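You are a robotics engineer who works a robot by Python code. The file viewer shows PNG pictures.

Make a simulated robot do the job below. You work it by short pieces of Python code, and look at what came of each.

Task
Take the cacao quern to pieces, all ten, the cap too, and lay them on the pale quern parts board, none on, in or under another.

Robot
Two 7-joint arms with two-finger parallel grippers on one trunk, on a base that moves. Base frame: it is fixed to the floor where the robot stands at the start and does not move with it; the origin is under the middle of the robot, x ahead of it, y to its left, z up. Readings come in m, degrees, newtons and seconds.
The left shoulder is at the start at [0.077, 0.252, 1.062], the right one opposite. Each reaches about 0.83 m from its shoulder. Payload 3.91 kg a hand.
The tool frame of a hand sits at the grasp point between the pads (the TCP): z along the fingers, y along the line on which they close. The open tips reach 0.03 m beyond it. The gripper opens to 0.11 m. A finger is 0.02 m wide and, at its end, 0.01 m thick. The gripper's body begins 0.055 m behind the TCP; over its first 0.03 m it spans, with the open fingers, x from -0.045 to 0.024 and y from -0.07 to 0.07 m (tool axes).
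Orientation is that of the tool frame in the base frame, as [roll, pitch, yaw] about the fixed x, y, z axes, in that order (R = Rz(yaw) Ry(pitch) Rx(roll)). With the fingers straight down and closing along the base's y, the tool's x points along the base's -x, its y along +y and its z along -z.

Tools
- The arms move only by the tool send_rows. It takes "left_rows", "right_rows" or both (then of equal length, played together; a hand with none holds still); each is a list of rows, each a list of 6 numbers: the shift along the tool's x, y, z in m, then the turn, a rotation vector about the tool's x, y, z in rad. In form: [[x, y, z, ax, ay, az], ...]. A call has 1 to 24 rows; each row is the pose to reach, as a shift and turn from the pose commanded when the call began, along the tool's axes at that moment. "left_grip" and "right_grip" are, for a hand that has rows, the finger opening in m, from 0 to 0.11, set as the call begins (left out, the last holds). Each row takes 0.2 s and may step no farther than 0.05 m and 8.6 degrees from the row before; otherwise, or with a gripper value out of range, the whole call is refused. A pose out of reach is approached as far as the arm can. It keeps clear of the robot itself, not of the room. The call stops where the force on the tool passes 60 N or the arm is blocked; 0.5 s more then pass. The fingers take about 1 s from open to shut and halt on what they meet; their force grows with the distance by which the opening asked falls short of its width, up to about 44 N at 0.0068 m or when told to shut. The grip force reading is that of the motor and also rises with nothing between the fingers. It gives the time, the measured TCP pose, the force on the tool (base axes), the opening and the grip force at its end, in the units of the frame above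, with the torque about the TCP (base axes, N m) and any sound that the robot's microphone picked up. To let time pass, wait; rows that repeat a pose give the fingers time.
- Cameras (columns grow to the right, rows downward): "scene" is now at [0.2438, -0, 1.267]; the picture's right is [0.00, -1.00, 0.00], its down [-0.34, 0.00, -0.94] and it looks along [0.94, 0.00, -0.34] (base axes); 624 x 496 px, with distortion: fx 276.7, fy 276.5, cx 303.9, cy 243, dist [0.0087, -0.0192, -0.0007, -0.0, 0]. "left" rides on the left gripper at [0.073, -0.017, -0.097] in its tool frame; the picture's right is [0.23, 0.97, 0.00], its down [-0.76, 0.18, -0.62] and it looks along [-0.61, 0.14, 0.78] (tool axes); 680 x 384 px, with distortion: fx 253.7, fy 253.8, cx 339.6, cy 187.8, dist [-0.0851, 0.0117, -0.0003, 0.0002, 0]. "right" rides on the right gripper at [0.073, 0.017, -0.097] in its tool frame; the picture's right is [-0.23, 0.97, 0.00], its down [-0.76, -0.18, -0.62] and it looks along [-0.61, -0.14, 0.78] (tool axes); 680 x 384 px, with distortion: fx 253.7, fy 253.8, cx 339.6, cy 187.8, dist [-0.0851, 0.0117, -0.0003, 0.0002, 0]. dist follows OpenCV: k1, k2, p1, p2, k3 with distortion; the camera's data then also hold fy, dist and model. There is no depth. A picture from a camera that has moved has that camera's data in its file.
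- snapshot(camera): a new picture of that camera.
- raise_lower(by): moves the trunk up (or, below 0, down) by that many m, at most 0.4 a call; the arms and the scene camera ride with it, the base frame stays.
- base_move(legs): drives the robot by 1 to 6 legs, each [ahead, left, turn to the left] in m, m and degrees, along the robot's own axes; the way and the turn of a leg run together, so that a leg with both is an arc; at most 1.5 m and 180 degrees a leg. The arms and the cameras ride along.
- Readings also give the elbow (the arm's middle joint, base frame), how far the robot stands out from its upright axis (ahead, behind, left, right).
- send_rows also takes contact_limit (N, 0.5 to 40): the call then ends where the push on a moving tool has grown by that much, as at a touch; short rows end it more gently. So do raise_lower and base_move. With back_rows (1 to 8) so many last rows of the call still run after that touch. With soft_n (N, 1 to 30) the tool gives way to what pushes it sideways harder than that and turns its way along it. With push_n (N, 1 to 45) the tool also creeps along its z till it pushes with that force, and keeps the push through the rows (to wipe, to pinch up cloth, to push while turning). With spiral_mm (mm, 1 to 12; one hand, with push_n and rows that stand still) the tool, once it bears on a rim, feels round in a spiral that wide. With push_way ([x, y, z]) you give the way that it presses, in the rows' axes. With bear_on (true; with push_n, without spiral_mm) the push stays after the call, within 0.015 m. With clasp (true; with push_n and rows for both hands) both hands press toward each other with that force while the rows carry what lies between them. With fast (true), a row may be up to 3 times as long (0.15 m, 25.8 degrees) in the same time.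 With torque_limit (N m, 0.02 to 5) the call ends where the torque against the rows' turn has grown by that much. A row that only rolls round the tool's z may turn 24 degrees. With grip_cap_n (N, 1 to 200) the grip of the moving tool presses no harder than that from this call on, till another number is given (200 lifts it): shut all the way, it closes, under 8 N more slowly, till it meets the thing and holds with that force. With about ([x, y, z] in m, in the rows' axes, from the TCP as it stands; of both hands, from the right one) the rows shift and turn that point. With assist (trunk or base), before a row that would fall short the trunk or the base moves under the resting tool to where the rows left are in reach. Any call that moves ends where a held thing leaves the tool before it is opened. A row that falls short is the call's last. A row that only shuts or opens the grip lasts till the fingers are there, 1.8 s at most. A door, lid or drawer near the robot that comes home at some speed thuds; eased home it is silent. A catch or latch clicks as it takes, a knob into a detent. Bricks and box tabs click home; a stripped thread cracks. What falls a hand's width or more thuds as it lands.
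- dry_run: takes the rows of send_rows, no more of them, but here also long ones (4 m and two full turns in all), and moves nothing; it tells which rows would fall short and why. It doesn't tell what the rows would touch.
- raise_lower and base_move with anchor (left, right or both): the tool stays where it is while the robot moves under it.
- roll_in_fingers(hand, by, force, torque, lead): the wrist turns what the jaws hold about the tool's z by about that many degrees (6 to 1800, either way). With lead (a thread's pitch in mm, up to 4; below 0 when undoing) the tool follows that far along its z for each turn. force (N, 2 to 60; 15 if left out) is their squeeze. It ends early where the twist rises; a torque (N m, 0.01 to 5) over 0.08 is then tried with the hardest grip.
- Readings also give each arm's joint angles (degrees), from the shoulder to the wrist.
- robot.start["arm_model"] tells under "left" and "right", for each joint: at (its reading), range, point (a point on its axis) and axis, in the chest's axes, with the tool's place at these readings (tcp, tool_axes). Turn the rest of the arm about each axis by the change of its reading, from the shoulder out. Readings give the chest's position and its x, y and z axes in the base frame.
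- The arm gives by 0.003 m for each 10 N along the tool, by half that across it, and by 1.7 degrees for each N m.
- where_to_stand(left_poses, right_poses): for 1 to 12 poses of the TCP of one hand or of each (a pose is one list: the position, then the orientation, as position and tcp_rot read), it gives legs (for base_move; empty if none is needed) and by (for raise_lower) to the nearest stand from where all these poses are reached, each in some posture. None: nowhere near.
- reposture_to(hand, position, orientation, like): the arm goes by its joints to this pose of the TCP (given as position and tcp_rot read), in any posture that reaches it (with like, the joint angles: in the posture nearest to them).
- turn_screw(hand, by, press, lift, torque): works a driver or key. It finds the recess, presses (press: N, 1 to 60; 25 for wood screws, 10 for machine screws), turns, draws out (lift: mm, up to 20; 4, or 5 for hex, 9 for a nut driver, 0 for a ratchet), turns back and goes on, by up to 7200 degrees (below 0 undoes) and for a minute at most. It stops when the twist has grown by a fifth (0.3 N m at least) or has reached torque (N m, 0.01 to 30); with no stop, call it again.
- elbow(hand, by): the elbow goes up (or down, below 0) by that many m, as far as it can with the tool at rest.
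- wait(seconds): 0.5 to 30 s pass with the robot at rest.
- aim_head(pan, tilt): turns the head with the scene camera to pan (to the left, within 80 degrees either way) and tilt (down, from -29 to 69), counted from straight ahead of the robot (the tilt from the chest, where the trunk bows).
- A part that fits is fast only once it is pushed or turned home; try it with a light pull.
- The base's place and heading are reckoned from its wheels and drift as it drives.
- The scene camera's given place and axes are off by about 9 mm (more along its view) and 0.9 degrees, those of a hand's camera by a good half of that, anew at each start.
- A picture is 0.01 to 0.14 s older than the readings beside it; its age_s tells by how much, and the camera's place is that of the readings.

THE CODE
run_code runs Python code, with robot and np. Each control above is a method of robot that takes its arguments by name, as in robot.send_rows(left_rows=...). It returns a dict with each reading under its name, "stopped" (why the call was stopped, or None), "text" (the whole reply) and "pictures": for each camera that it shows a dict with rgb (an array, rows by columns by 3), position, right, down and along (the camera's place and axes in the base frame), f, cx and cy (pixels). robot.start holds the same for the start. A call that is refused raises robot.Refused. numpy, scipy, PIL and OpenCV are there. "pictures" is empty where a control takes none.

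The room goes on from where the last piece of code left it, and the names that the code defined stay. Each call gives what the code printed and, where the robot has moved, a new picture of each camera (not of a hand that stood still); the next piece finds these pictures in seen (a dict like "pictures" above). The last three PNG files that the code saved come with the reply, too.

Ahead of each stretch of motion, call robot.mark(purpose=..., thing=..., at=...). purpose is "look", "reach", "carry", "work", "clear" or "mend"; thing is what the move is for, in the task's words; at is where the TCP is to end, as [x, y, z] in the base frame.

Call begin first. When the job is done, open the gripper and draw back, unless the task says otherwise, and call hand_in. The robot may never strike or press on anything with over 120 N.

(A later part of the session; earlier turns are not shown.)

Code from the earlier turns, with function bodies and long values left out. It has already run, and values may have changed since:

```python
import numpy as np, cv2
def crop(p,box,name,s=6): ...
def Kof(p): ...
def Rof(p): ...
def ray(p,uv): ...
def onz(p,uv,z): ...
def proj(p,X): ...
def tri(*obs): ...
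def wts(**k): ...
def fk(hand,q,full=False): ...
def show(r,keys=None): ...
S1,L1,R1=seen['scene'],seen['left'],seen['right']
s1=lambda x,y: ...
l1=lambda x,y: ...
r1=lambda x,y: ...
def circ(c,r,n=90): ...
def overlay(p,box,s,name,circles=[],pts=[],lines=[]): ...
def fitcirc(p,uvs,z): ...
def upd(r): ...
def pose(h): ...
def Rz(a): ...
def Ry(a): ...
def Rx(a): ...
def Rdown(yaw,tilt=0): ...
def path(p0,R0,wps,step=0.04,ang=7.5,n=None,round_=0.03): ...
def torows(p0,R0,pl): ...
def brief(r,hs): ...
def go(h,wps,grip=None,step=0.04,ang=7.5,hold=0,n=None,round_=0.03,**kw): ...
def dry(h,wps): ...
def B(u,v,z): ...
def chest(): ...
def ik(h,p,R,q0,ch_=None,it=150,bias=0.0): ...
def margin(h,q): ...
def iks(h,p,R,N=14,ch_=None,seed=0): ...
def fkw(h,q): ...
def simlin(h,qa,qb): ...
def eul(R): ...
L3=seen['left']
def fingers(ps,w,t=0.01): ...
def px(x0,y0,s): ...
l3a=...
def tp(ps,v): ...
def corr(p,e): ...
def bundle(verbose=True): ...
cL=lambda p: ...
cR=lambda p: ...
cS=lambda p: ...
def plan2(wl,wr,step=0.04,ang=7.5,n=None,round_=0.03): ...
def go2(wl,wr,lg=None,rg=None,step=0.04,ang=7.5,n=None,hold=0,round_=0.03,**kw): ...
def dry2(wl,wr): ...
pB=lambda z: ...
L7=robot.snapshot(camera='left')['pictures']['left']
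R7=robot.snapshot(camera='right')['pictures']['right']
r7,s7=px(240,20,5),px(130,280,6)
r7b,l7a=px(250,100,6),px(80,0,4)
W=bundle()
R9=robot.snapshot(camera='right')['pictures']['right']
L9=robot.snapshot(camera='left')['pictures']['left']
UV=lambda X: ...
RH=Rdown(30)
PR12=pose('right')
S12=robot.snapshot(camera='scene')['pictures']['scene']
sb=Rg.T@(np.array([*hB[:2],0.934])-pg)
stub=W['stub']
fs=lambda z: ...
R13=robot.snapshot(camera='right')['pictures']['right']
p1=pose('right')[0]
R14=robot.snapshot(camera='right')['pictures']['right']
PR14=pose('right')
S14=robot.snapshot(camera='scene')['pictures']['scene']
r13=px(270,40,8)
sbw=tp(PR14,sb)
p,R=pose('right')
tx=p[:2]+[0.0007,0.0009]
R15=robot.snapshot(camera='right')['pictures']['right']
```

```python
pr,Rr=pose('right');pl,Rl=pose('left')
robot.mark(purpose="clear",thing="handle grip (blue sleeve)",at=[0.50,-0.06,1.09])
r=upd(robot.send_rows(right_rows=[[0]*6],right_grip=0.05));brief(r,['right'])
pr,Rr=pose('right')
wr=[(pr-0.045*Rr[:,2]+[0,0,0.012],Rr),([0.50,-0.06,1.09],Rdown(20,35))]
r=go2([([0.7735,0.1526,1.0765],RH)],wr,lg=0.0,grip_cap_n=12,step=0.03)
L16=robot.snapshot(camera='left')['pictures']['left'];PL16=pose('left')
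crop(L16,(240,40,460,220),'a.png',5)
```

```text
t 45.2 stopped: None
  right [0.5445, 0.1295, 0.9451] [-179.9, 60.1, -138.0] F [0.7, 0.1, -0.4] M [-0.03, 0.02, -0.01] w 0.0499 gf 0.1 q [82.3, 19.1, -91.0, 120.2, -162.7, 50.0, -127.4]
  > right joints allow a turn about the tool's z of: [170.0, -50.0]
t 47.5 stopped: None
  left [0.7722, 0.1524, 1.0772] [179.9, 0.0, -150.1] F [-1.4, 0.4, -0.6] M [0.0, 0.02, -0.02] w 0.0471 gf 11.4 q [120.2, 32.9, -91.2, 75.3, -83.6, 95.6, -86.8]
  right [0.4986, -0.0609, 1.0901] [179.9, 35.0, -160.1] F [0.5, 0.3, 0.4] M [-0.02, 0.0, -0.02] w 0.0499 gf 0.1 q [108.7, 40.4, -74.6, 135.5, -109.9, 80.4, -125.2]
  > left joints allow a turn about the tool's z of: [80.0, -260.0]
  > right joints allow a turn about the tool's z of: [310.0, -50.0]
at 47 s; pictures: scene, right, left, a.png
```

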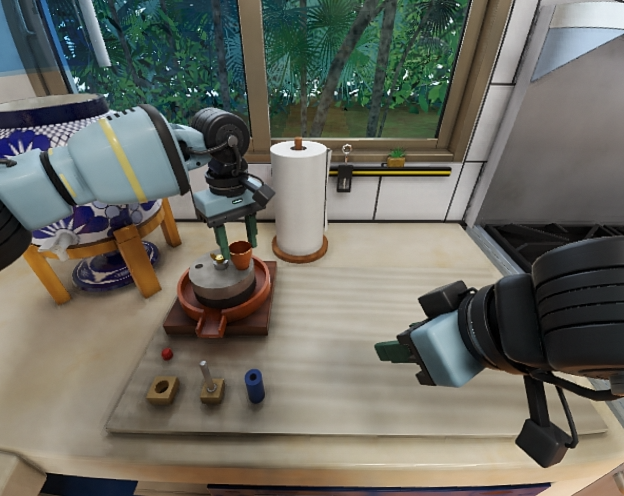

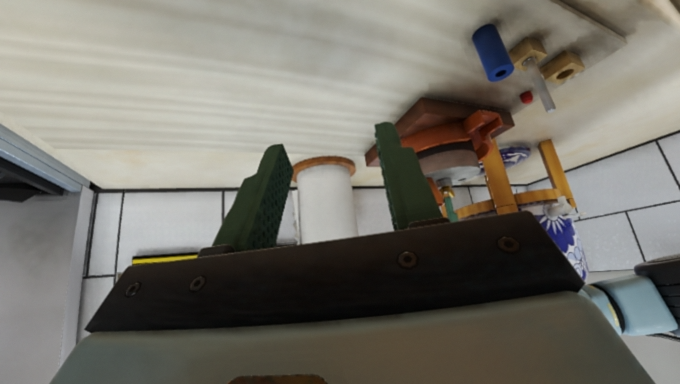

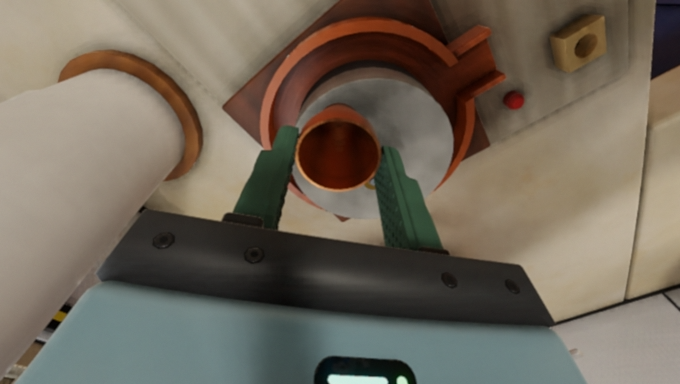

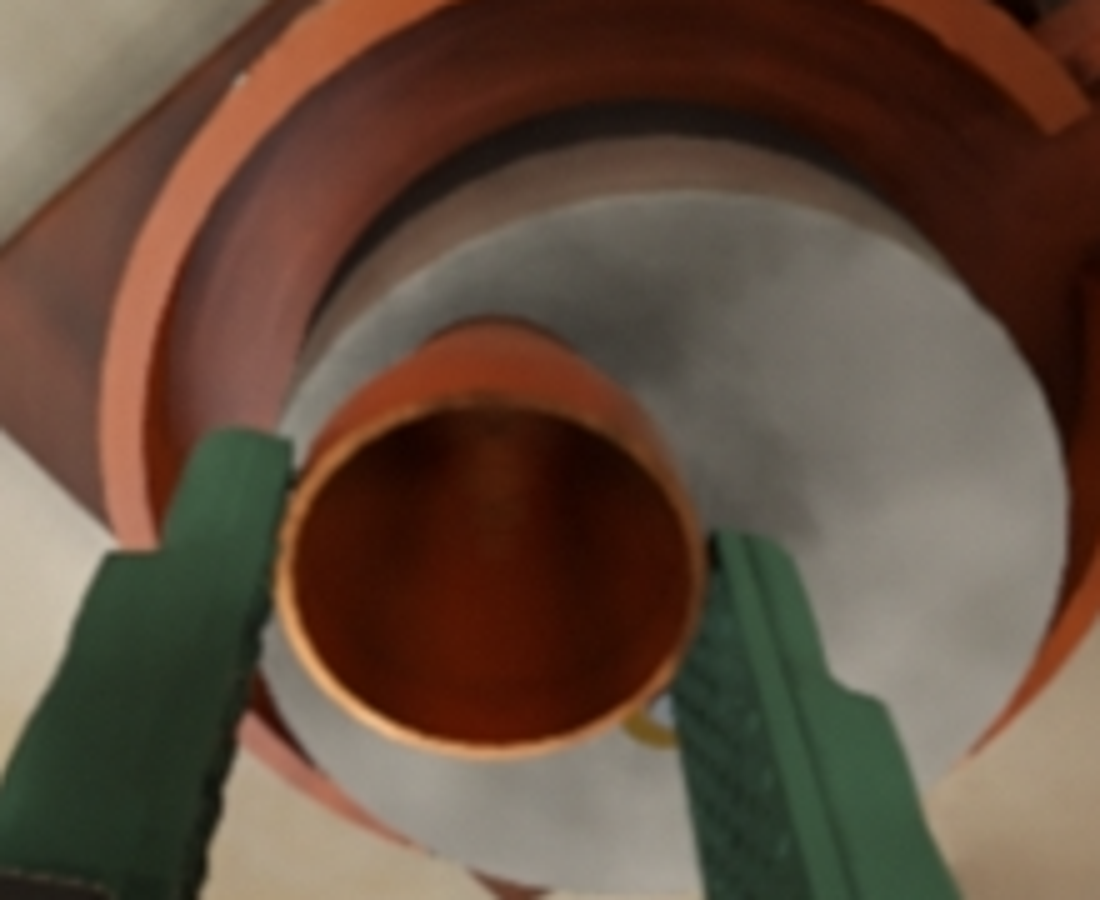

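```python
p,R=pose('left');pH0=p.copy()
robot.mark(purpose="carry",thing="hopper",at=[float(W['holeA'][0]),float(W['holeA'][1]),1.003])
r=go('left',[(p+[0,0,0.012],R)],step=0.004,contact_limit=6)
if r['stopped'] is None:
    r=go('left',[(pH0+[0,0,0.052],R)],step=0.014)
L17=robot.snapshot(camera='left')['pictures']['left'];PL17=pose('left');S17=robot.snapshot(camera='scene')['pictures']['scene'];R17=robot.snapshot(camera='right')['pictures']['right']
crop(L17,(240,30,460,210),'a.png',5);crop(S17,(180,190,290,300),'b.png',9)
```

```text
t 48.5 stopped: None
  left [0.7736, 0.1525, 1.089] [179.9, 0.0, -150.1] F [1.1, 0.3, -0.8] M [0.0, 0.0, 0.0] w 0.047 gf 11.7 q [121.2, 32.5, -90.7, 74.5, -83.1, 96.8, -87.1]
  > left joints allow a turn about the tool's z of: [80.0, -260.0]
t 49.5 stopped: None
  left [0.7708, 0.152, 1.1301] [179.9, 0.0, -150.1] F [0.2, -0.1, -0.3] M [-0.01, 0.03, 0.02] w 0.047 gf 12.1 q [124.6, 31.4, -89.1, 72.4, -81.4, 101.0, -87.6]
  > left joints allow a turn about the tool's z of: [80.0, -260.0]
at 50 s; pictures: scene, left, a.png, b.png
```

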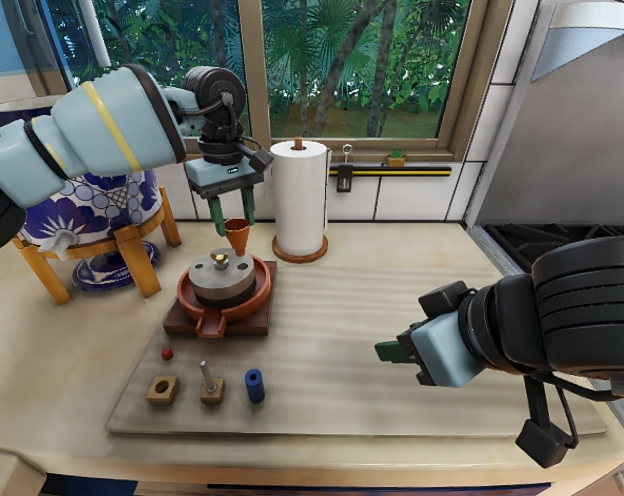

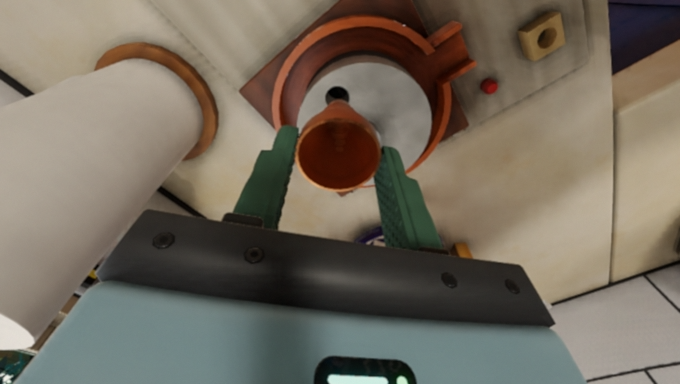

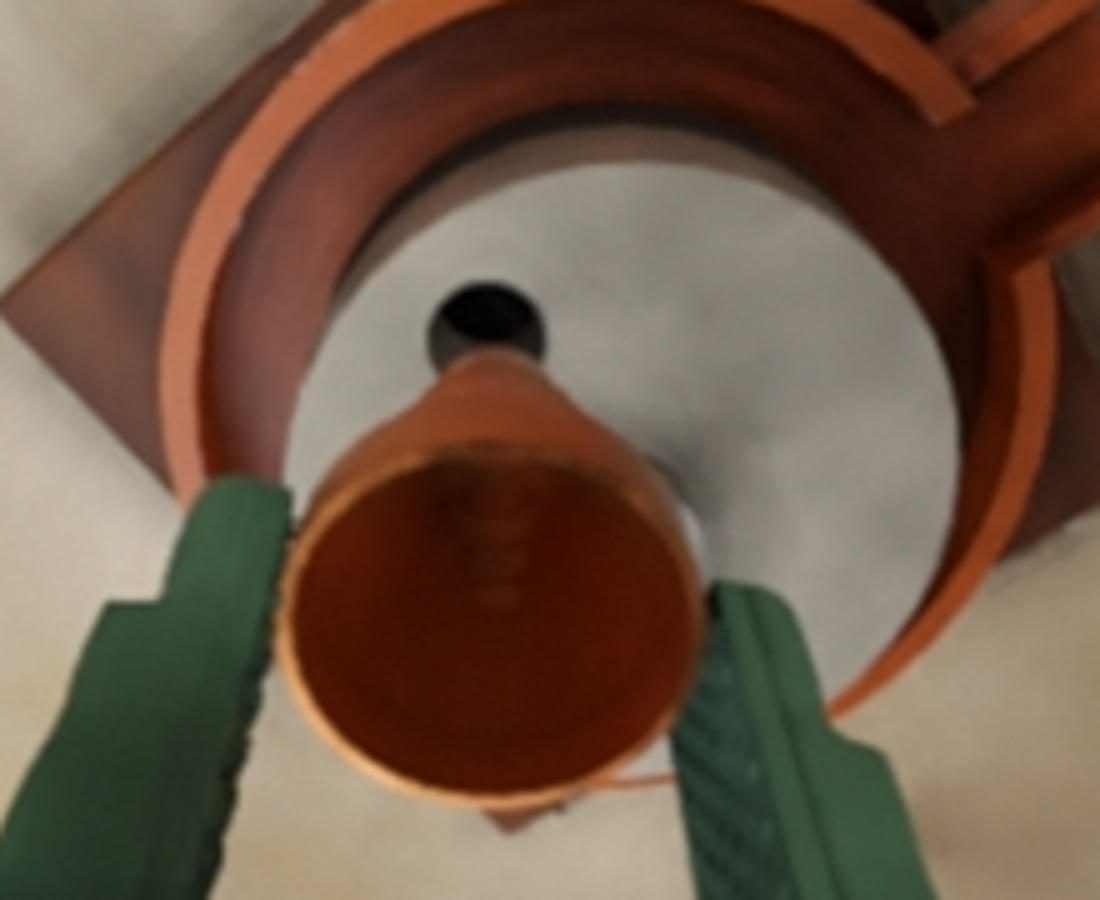

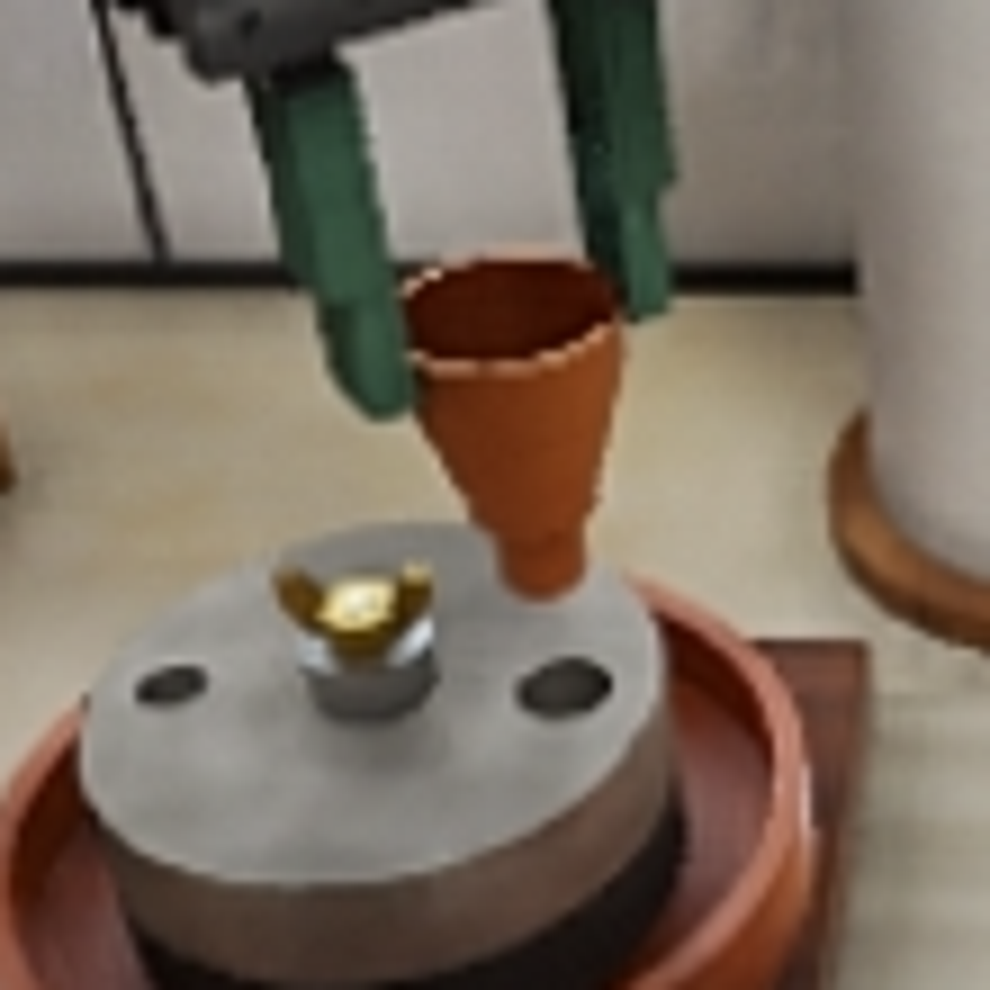

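```python
l17,s17=px(240,30,5),px(180,190,9)
fh=tri((cL(L17),l17(487,338)),(cS(S17),s17(565,688)));print('feed hole',fh,'on 1.008',onz(cL(L17),l17(487,338),1.008))
print('d',np.linalg.norm(onz(cL(L17),l17(428,338),1.008)-onz(cL(L17),l17(546,338),1.008)))
dz=PL17[0][2]-pH0[2];c0=np.array([0.7705,0.1525])
MM=[((*c0,1.008),0.010),((*c0,1.008+dz),0.013),((*c0,1.008+dz-0.02),0.009),((*c0,1.057+dz),0.024)]
overlay(cS(S17),(205,205,275,285),13,'a.png',MM)
overlay(cR(R17),(390,130,520,240),8,'b.png',MM)
overlay(cL(L17),(280,60,400,210),7,'c.png',MM)
```

```text
feed hole (array([0.7729, 0.151 , 1.0073]), [0.0011, 0.0011]) on 1.008 [0.7726 0.1497 1.008 ]
d 0.02070143511293291
at 50 s; pictures: a.png, b.png, c.png
```

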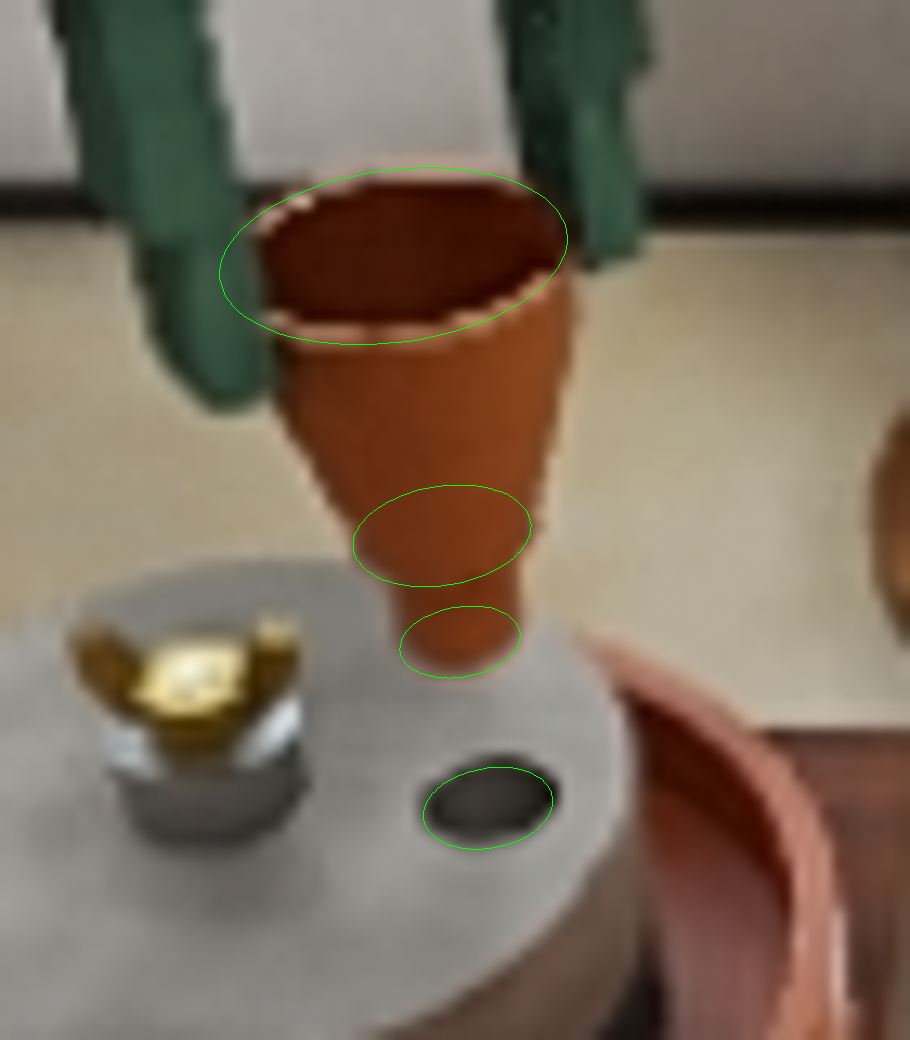

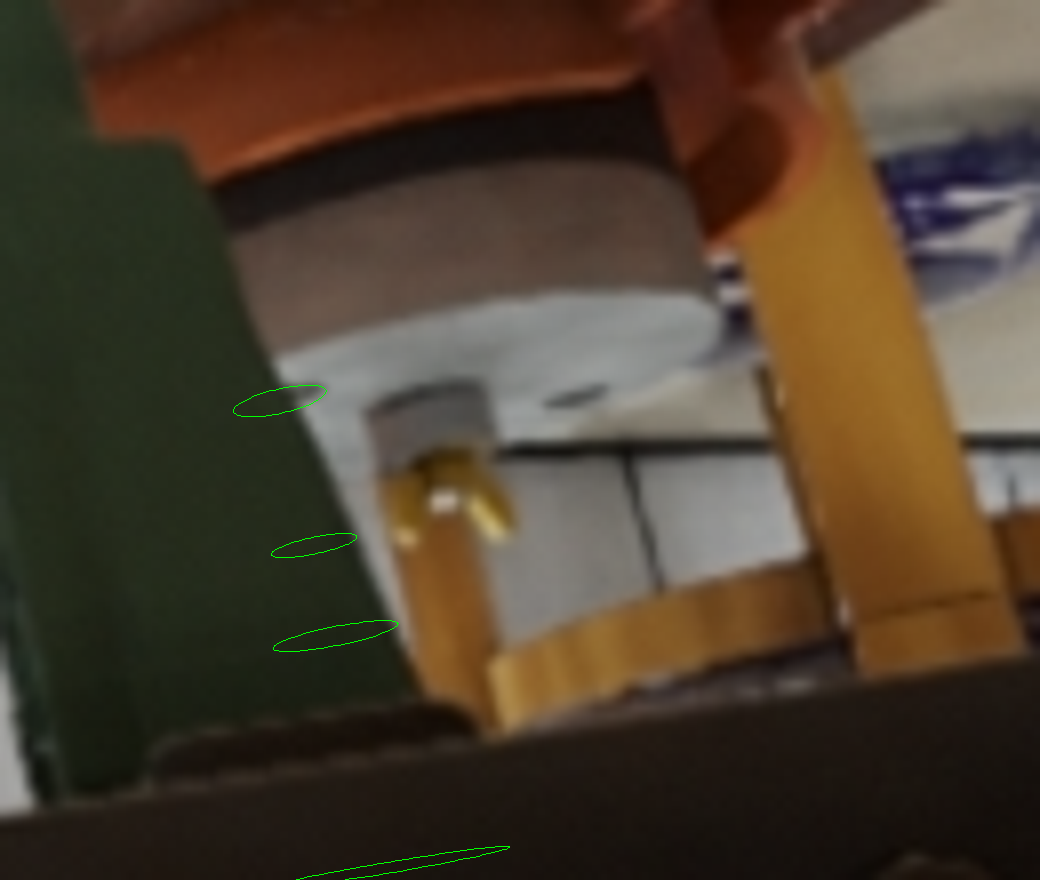

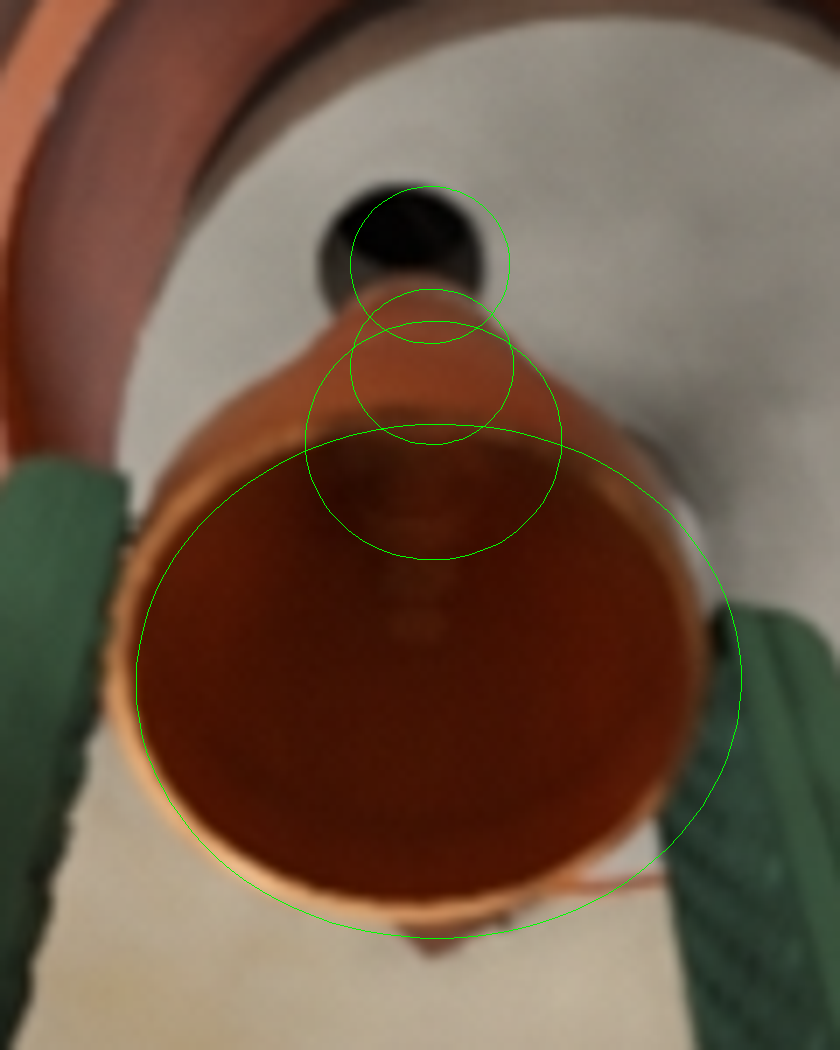

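```python
hA=W['holeA']
r=go('left',[([0.75,0.163,1.14],RH),([0.63,0.255,1.11],RH),([hA[0],hA[1]+0.0005,1.075],RH),([hA[0],hA[1]+0.0005,1.045],RH)],step=0.035)
L18=robot.snapshot(camera='left')['pictures']['left'];PL18=pose('left');S18=robot.snapshot(camera='scene')['pictures']['scene'];R18=robot.snapshot(camera='right')['pictures']['right']
crop(L18,(280,60,400,210),'a.png',7);crop(S18,(120,310,230,420),'b.png',9);crop(R18,(500,30,620,150),'c.png',8)
```

```text
t 51.6 stopped: None
  left [0.584, 0.2849, 1.0421] [179.9, 0.0, -150.1] F [0.5, 0.1, -1.2] M [-0.02, 0.02, 0.01] w 0.047 gf 12.2 q [119.2, 66.7, -90.3, 131.5, -82.8, 93.3, -64.3]
  > left joints allow a turn about the tool's z of: [100.0, -230.0]
at 52 s; pictures: scene, left, a.png, b.png, c.png
```

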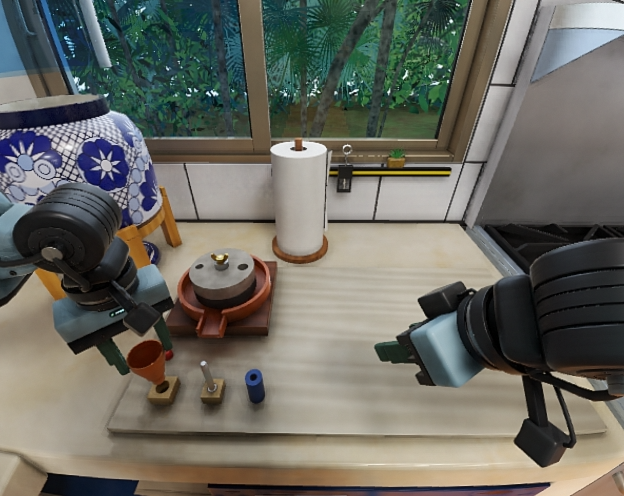

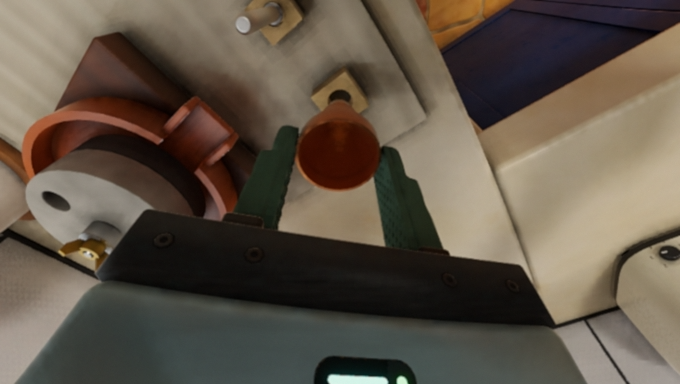

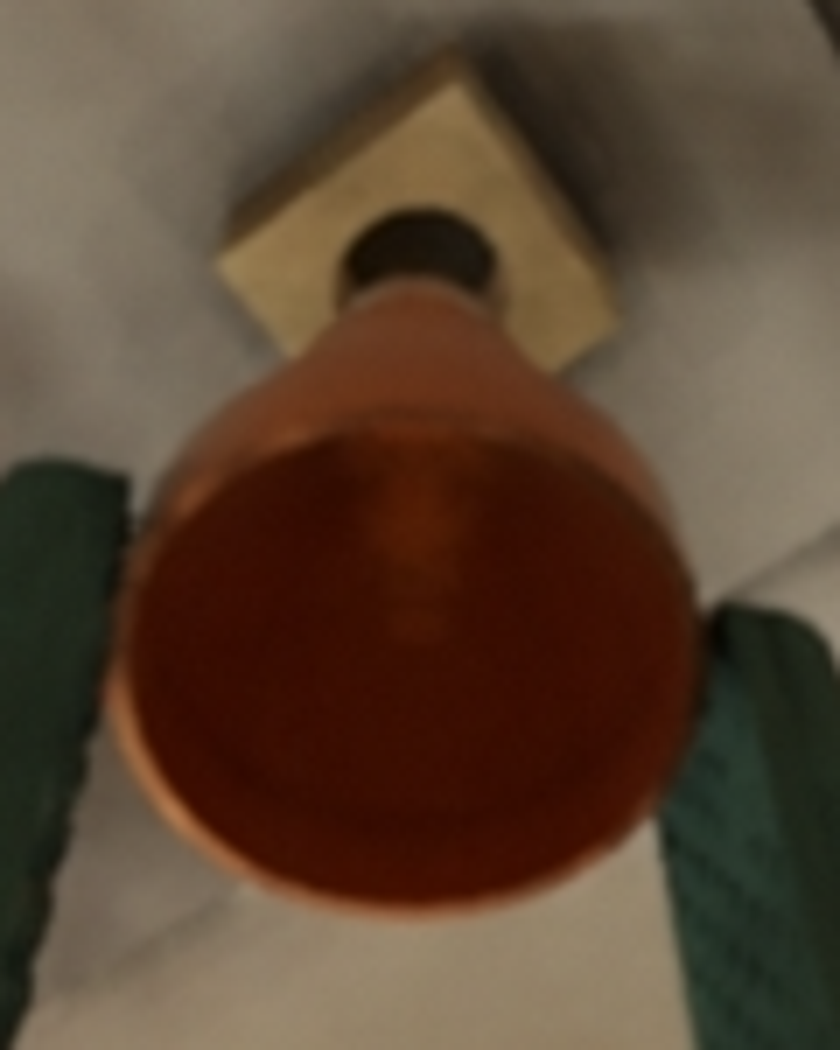

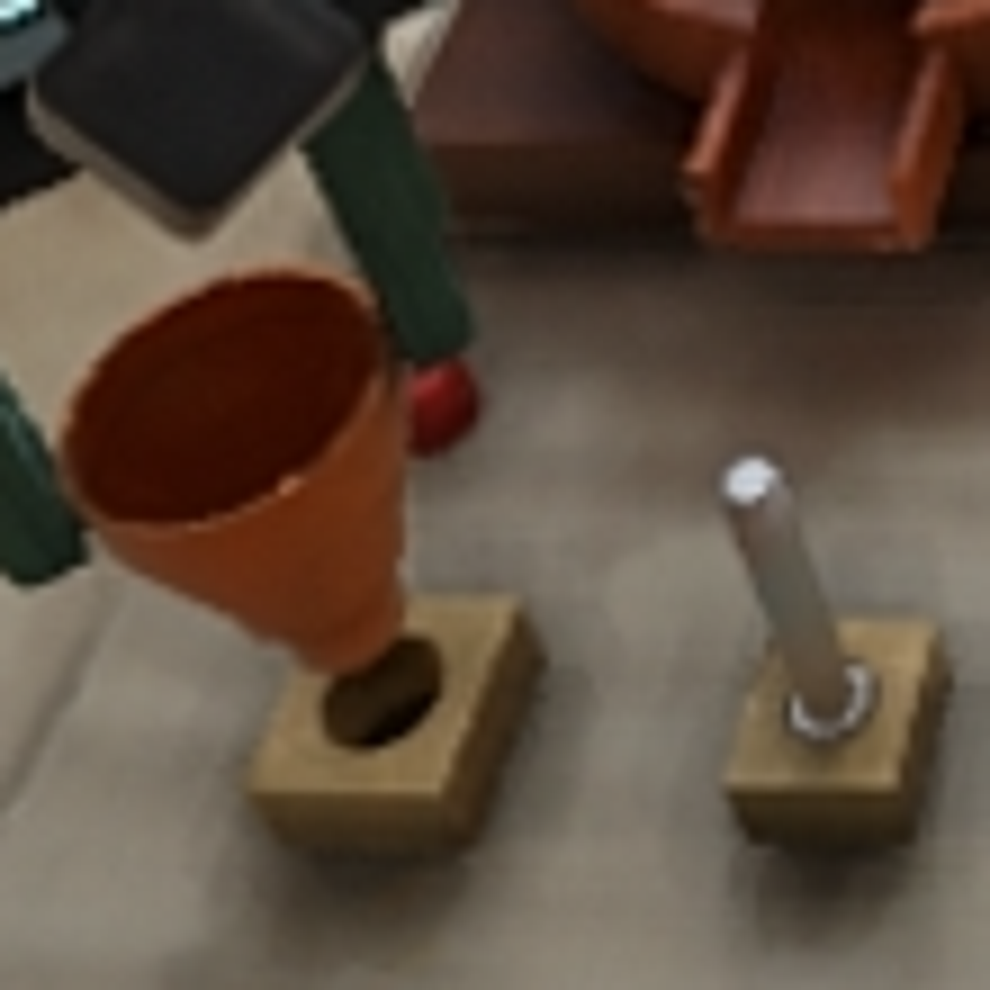

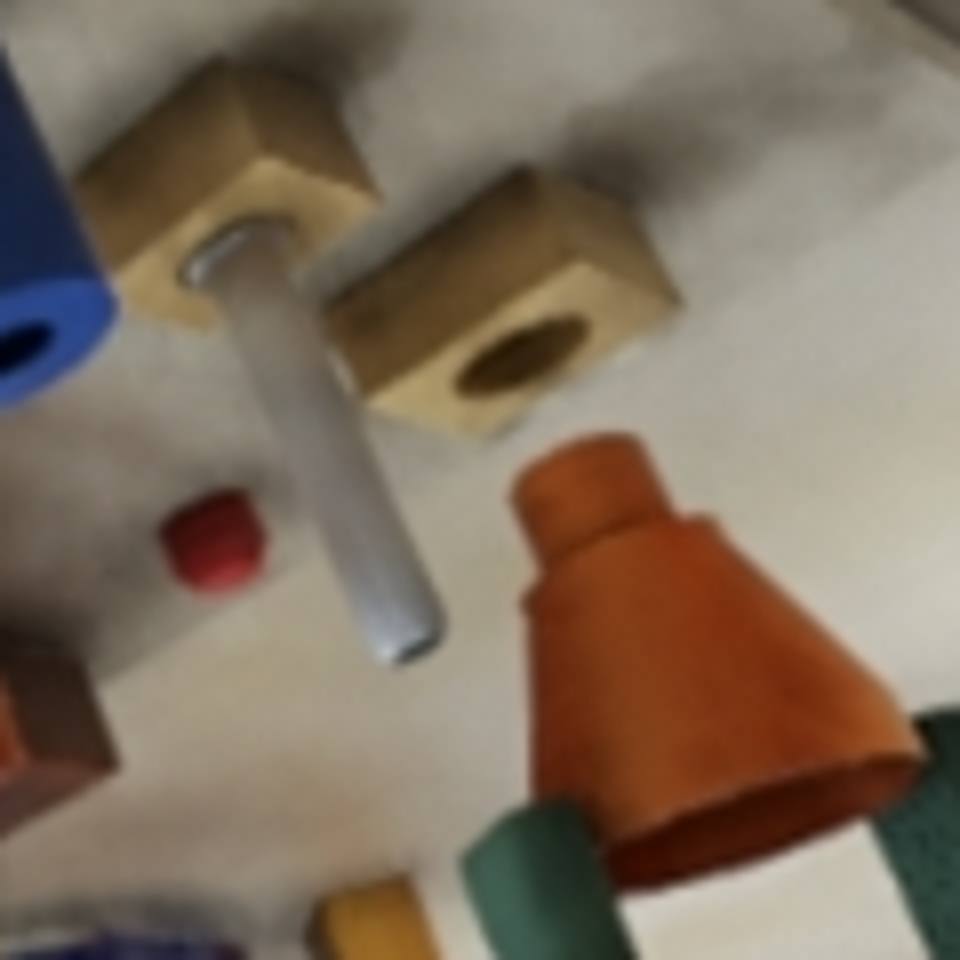

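```python
l18,r18=px(280,60,7),px(500,30,8)
a17=onz(cL(L17),l18(402,262),1.0076);a18=onz(cL(L18),l18(420,291),0.9328)
print('hole17 - TCP at grip',a17-pH0,' hole18 - TCP',a18-PL18[0])
corrv=(a18-PL18[0])[:2]-(a17-pH0)[:2];print('correction',corrv)
hAr=onz(cR(R18),r18(523,356),0.9328);print('hole by right cam',hAr,W['holeA'])
dz=PL18[0][2]-pH0[2];c0=hAr[:2]-corrv
overlay(cR(R18),(530,45,620,150),10,'a.png',[(hAr,0.010),((*c0,1.0076+dz),0.013),((*c0,1.0076+dz-0.018),0.009),((*c0,1.057+dz),0.024)])
```

```text
hole17 - TCP at grip [ 0.0003 -0.0027 -0.0696]  hole18 - TCP [ 0.0007  0.0003 -0.1093]
correction [0.0004 0.0031]
hole by right cam [0.5846 0.2904 0.9328] [0.5836 0.2862 0.9334]
at 52 s; pictures: a.png
```

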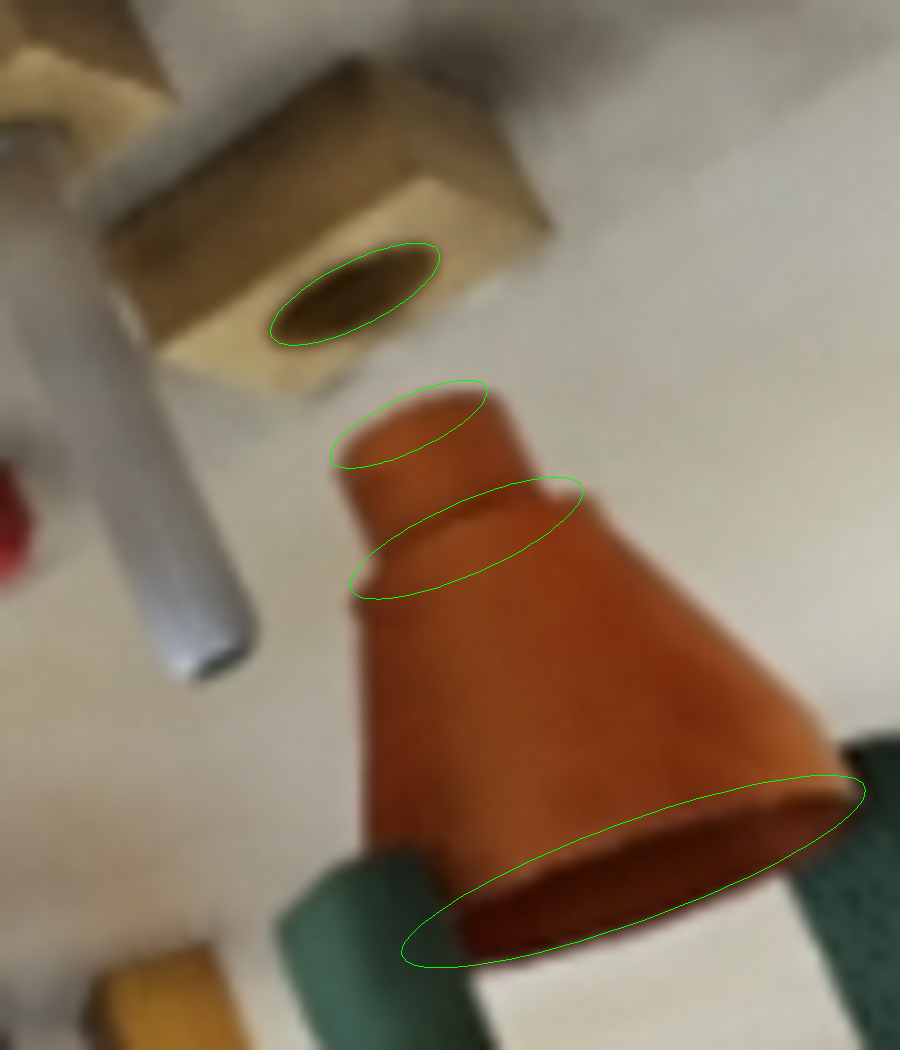

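```python
p,R=pose('left');tx=p[:2]+[0.0008,0.003]
r=go('left',[([*tx,1.026],R)],step=0.008)
p1=pose('left')[0];print('err',p1[:2]-tx)
r=go('left',[([*tx,1.022],R),([*tx,0.999],R)],step=0.003,contact_limit=3.5)
R19=robot.snapshot(camera='right')['pictures']['right'];crop(R19,(500,30,620,150),'c.png',8)
```

```text
t 52.6 stopped: None
  left [0.5862, 0.2877, 1.0259] [179.9, 0.0, -150.1] F [0.3, -0.6, -0.3] M [0.01, 0.03, 0.01] w 0.047 gf 11.7 q [117.2, 67.5, -91.2, 131.7, -85.2, 91.8, -65.2]
  > left joints allow a turn about the tool's z of: [100.0, -230.0]
err [ 0.0014 -0.0002]
t 53.9 stopped: stopped in row 4 (left hand): the force on the tool changed by as much as was asked; the commanded pose now lies on the row's line, as far along as the tool got
  left [0.5841, 0.288, 1.022] [179.9, 0.0, -150.1] F [0.4, 0.5, -0.4] M [0.02, 0.02, -0.03] w 0.0473 gf 11.7 q [116.3, 67.6, -91.5, 132.3, -86.2, 91.3, -64.8]
  > left joints allow a turn about the tool's z of: [100.0, -230.0]
  > stopped in row 4 (left hand): the force on the tool changed by as much as was asked; the commanded pose now lies on the row's line, as far along as the tool got
at 54 s; pictures: scene, left, c.png
```

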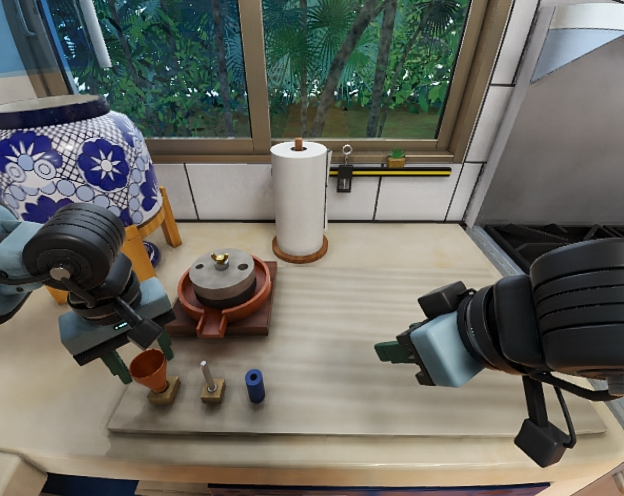

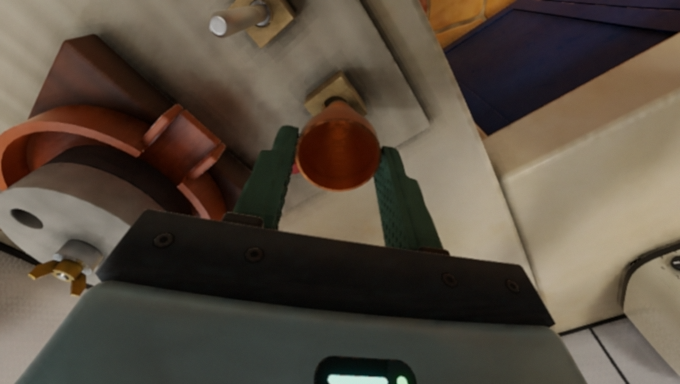

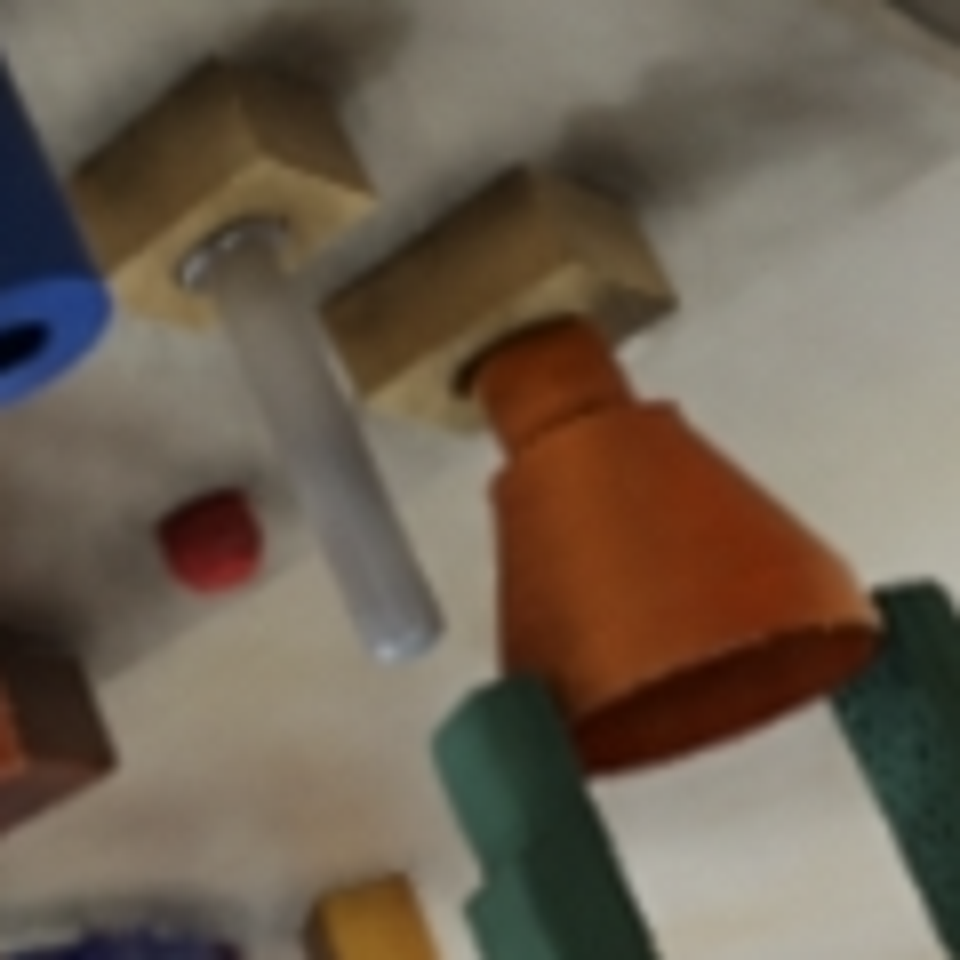

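```python
L19=robot.snapshot(camera='left')['pictures']['left'];PL19=pose('left')
crop(L19,(295,65,385,145),'a.png',11);crop(robot.snapshot(camera='scene')['pictures']['scene'],(125,340,195,410),'b.png',13)
```

```text
at 54 s; pictures: a.png, b.png
```

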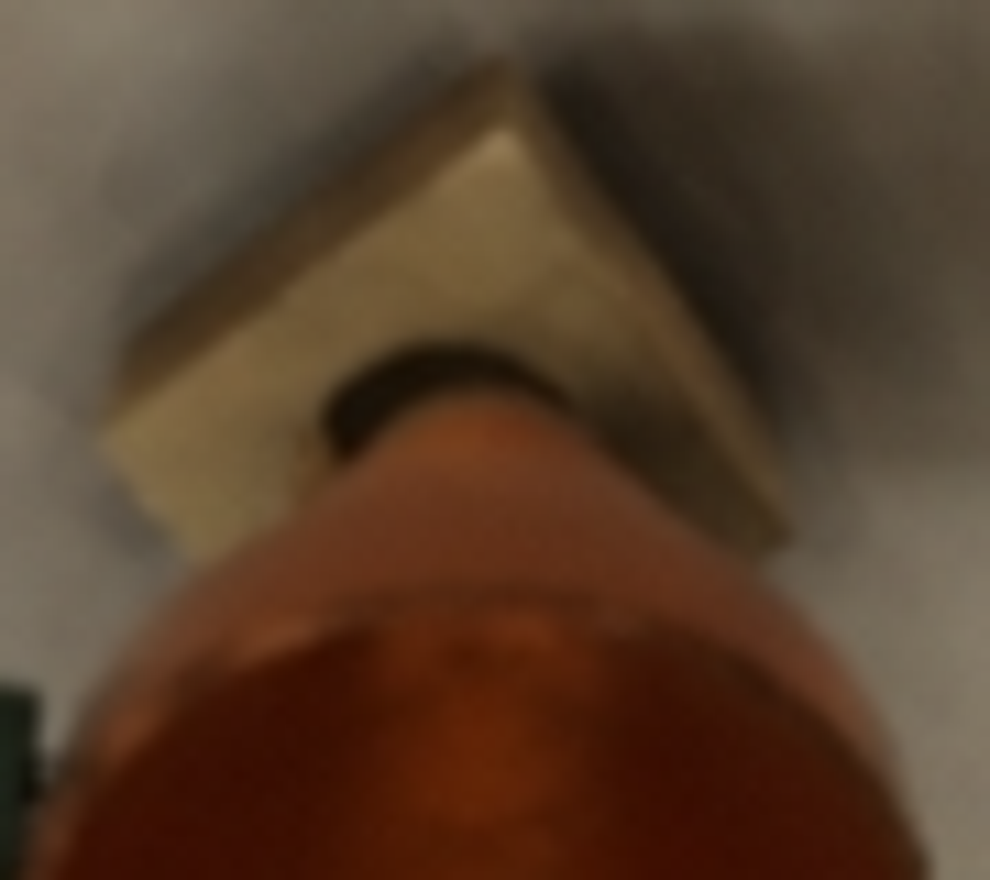

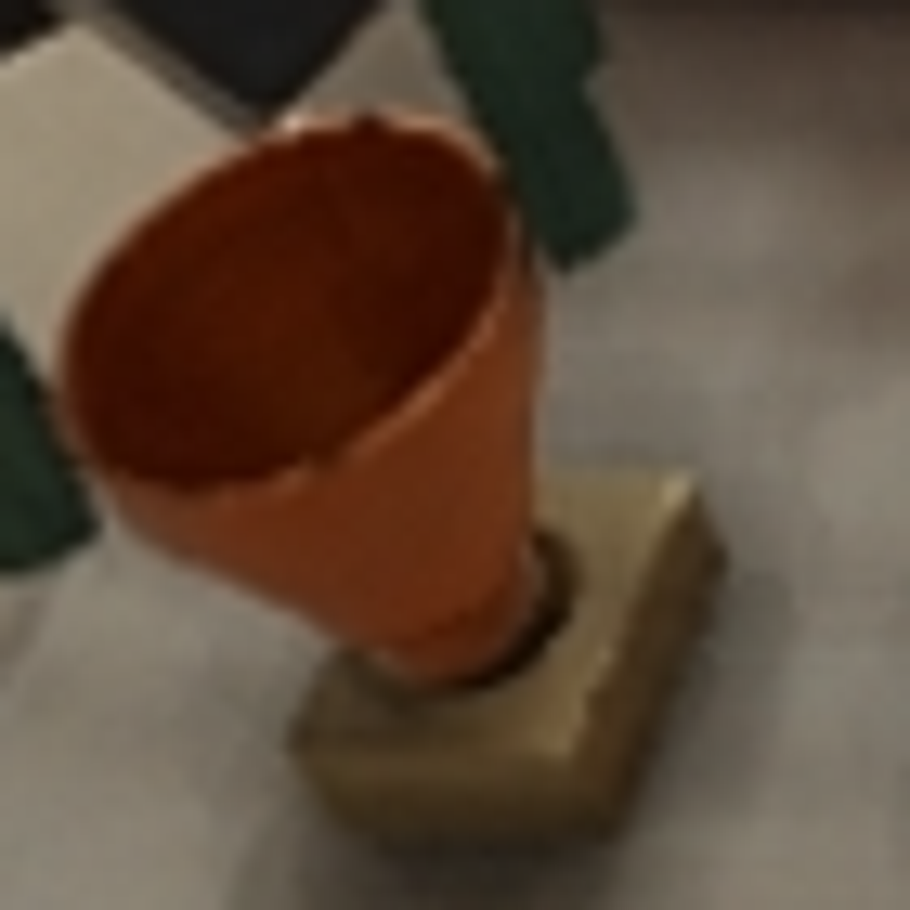

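```python
p,R=pose('left');tx=p[:2]+[0.0008,-0.0025]
r=go('left',[([*tx,1.0225],R),([*tx,1.022],R),([*tx,0.999],R)],step=0.0025,round_=0.0,contact_limit=4)
R19=robot.snapshot(camera='right')['pictures']['right'];crop(R19,(500,30,620,150),'c.png',8)
```

```text
t 56.7 stopped: stopped in row 11 (left hand): the force on the tool changed by as much as was asked; the commanded pose now lies on the row's line, as far along as the tool got
  left [0.5832, 0.2873, 1.0008] [179.9, 0.0, -150.1] F [0.2, 0.5, -0.2] M [0.01, 0.01, -0.01] w 0.0473 gf 11.9 q [113.6, 67.4, -92.6, 132.3, -89.4, 89.3, -64.5]
  > left joints allow a turn about the tool's z of: [100.0, -230.0]
  > stopped in row 11 (left hand): the force on the tool changed by as much as was asked; the commanded pose now lies on the row's line, as far along as the tool got
at 57 s; pictures: scene, left, c.png
```

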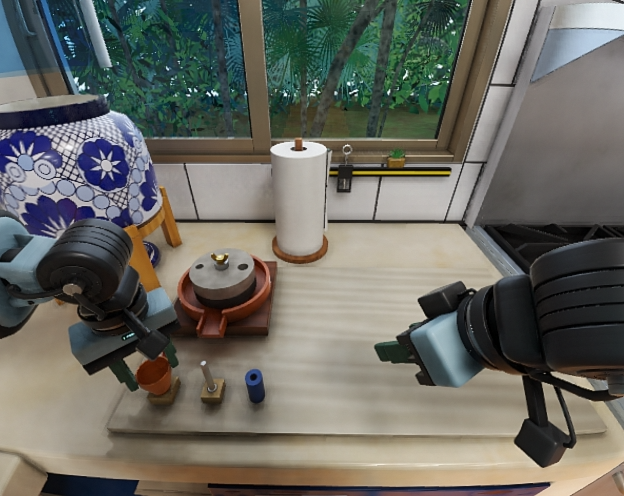

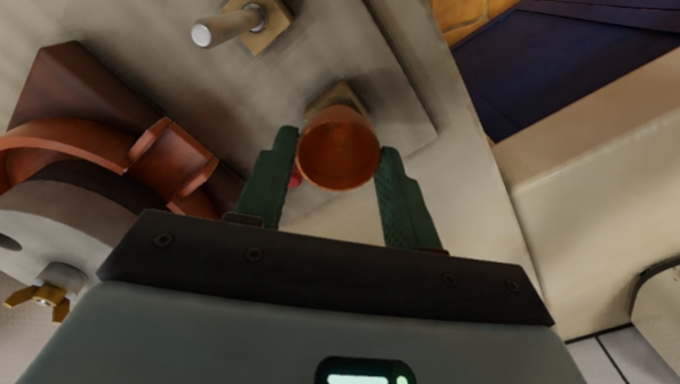

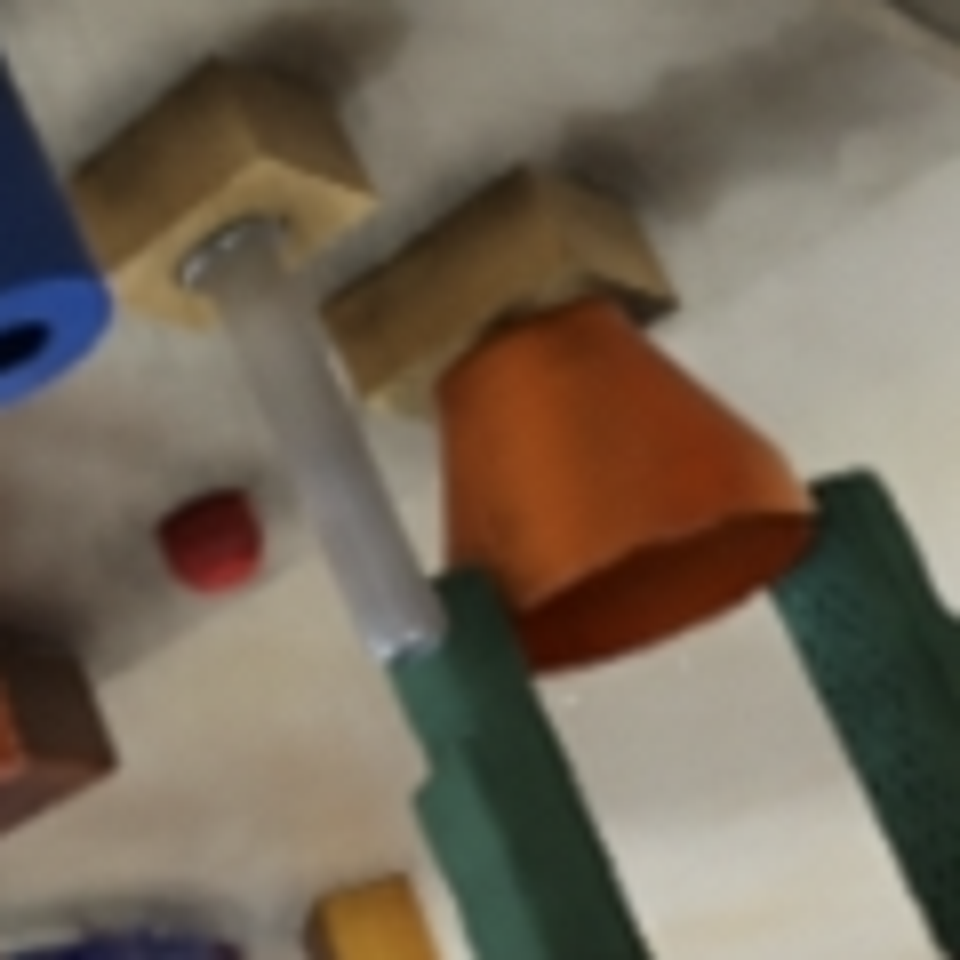

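```python
wl_=tri((cL(L3),l3a(360,355)),(cL(L1),l1(575,835)),(cS(S1),s1(585,240)));wr_=tri((cL(L3),l3a(115,342)),(cL(L1),l1(438,826)),(cS(S1),s1(712,230)))
print(wl_,wr_);d=wl_[0]-wr_[0];wa=np.degrees(np.arctan2(d[1],d[0]));print('wing dir',wa,np.linalg.norm(d))
p,R=pose('left')
robot.mark(purpose="clear",thing="hopper",at=[float(v) for v in p+[0,0,0.05]])
r=upd(robot.send_rows(left_rows=[[0]*6],left_grip=0.064));brief(r,['left'])
cq=np.array([0.7798,0.1935])
robot.mark(purpose="reach",thing="wing nut",at=[0.7798,0.1935,1.054])
r=go('left',[(p+[0,0,0.045],R),([0.66,0.25,1.095],Rdown(50)),([*cq,1.095],Rdown(wa)),([*cq,1.085],Rdown(wa))],step=0.035)
L20=robot.snapshot(camera='left')['pictures']['left'];PL20=pose('left');S20=robot.snapshot(camera='scene')['pictures']['scene']
crop(L20,(200,10,480,220),'a.png',5)
```

```text
(array([0.7823, 0.2074, 1.0406]), [0.0004, 0.0005, 0.0001]) (array([0.7768, 0.1798, 1.0404]), [0.0007, 0.0008, 0.0002])
wing dir 78.73913702908655 0.02816555335097906
t 57.3 stopped: None
  left [0.5832, 0.2872, 1.0008] [179.9, 0.0, -150.1] F [0.2, -0.2, -0.6] M [0.0, 0.01, 0.03] w 0.064 gf 0.1 q [113.6, 67.4, -92.6, 132.3, -89.4, 89.3, -64.5]
  > left joints allow a turn about the tool's z of: [100.0, -230.0]
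t 59.6 stopped: None
  left [0.7798, 0.1947, 1.086] [180.0, -0.2, -101.2] F [0.2, -0.2, -0.5] M [0.01, -0.01, 0.0] w 0.064 gf 0.0 q [121.1, 38.6, -90.4, 77.8, -83.5, 97.1, -41.0]
  > left joints allow a turn about the tool's z of: [130.0, -210.0]
at 60 s; pictures: scene, left, a.png
```

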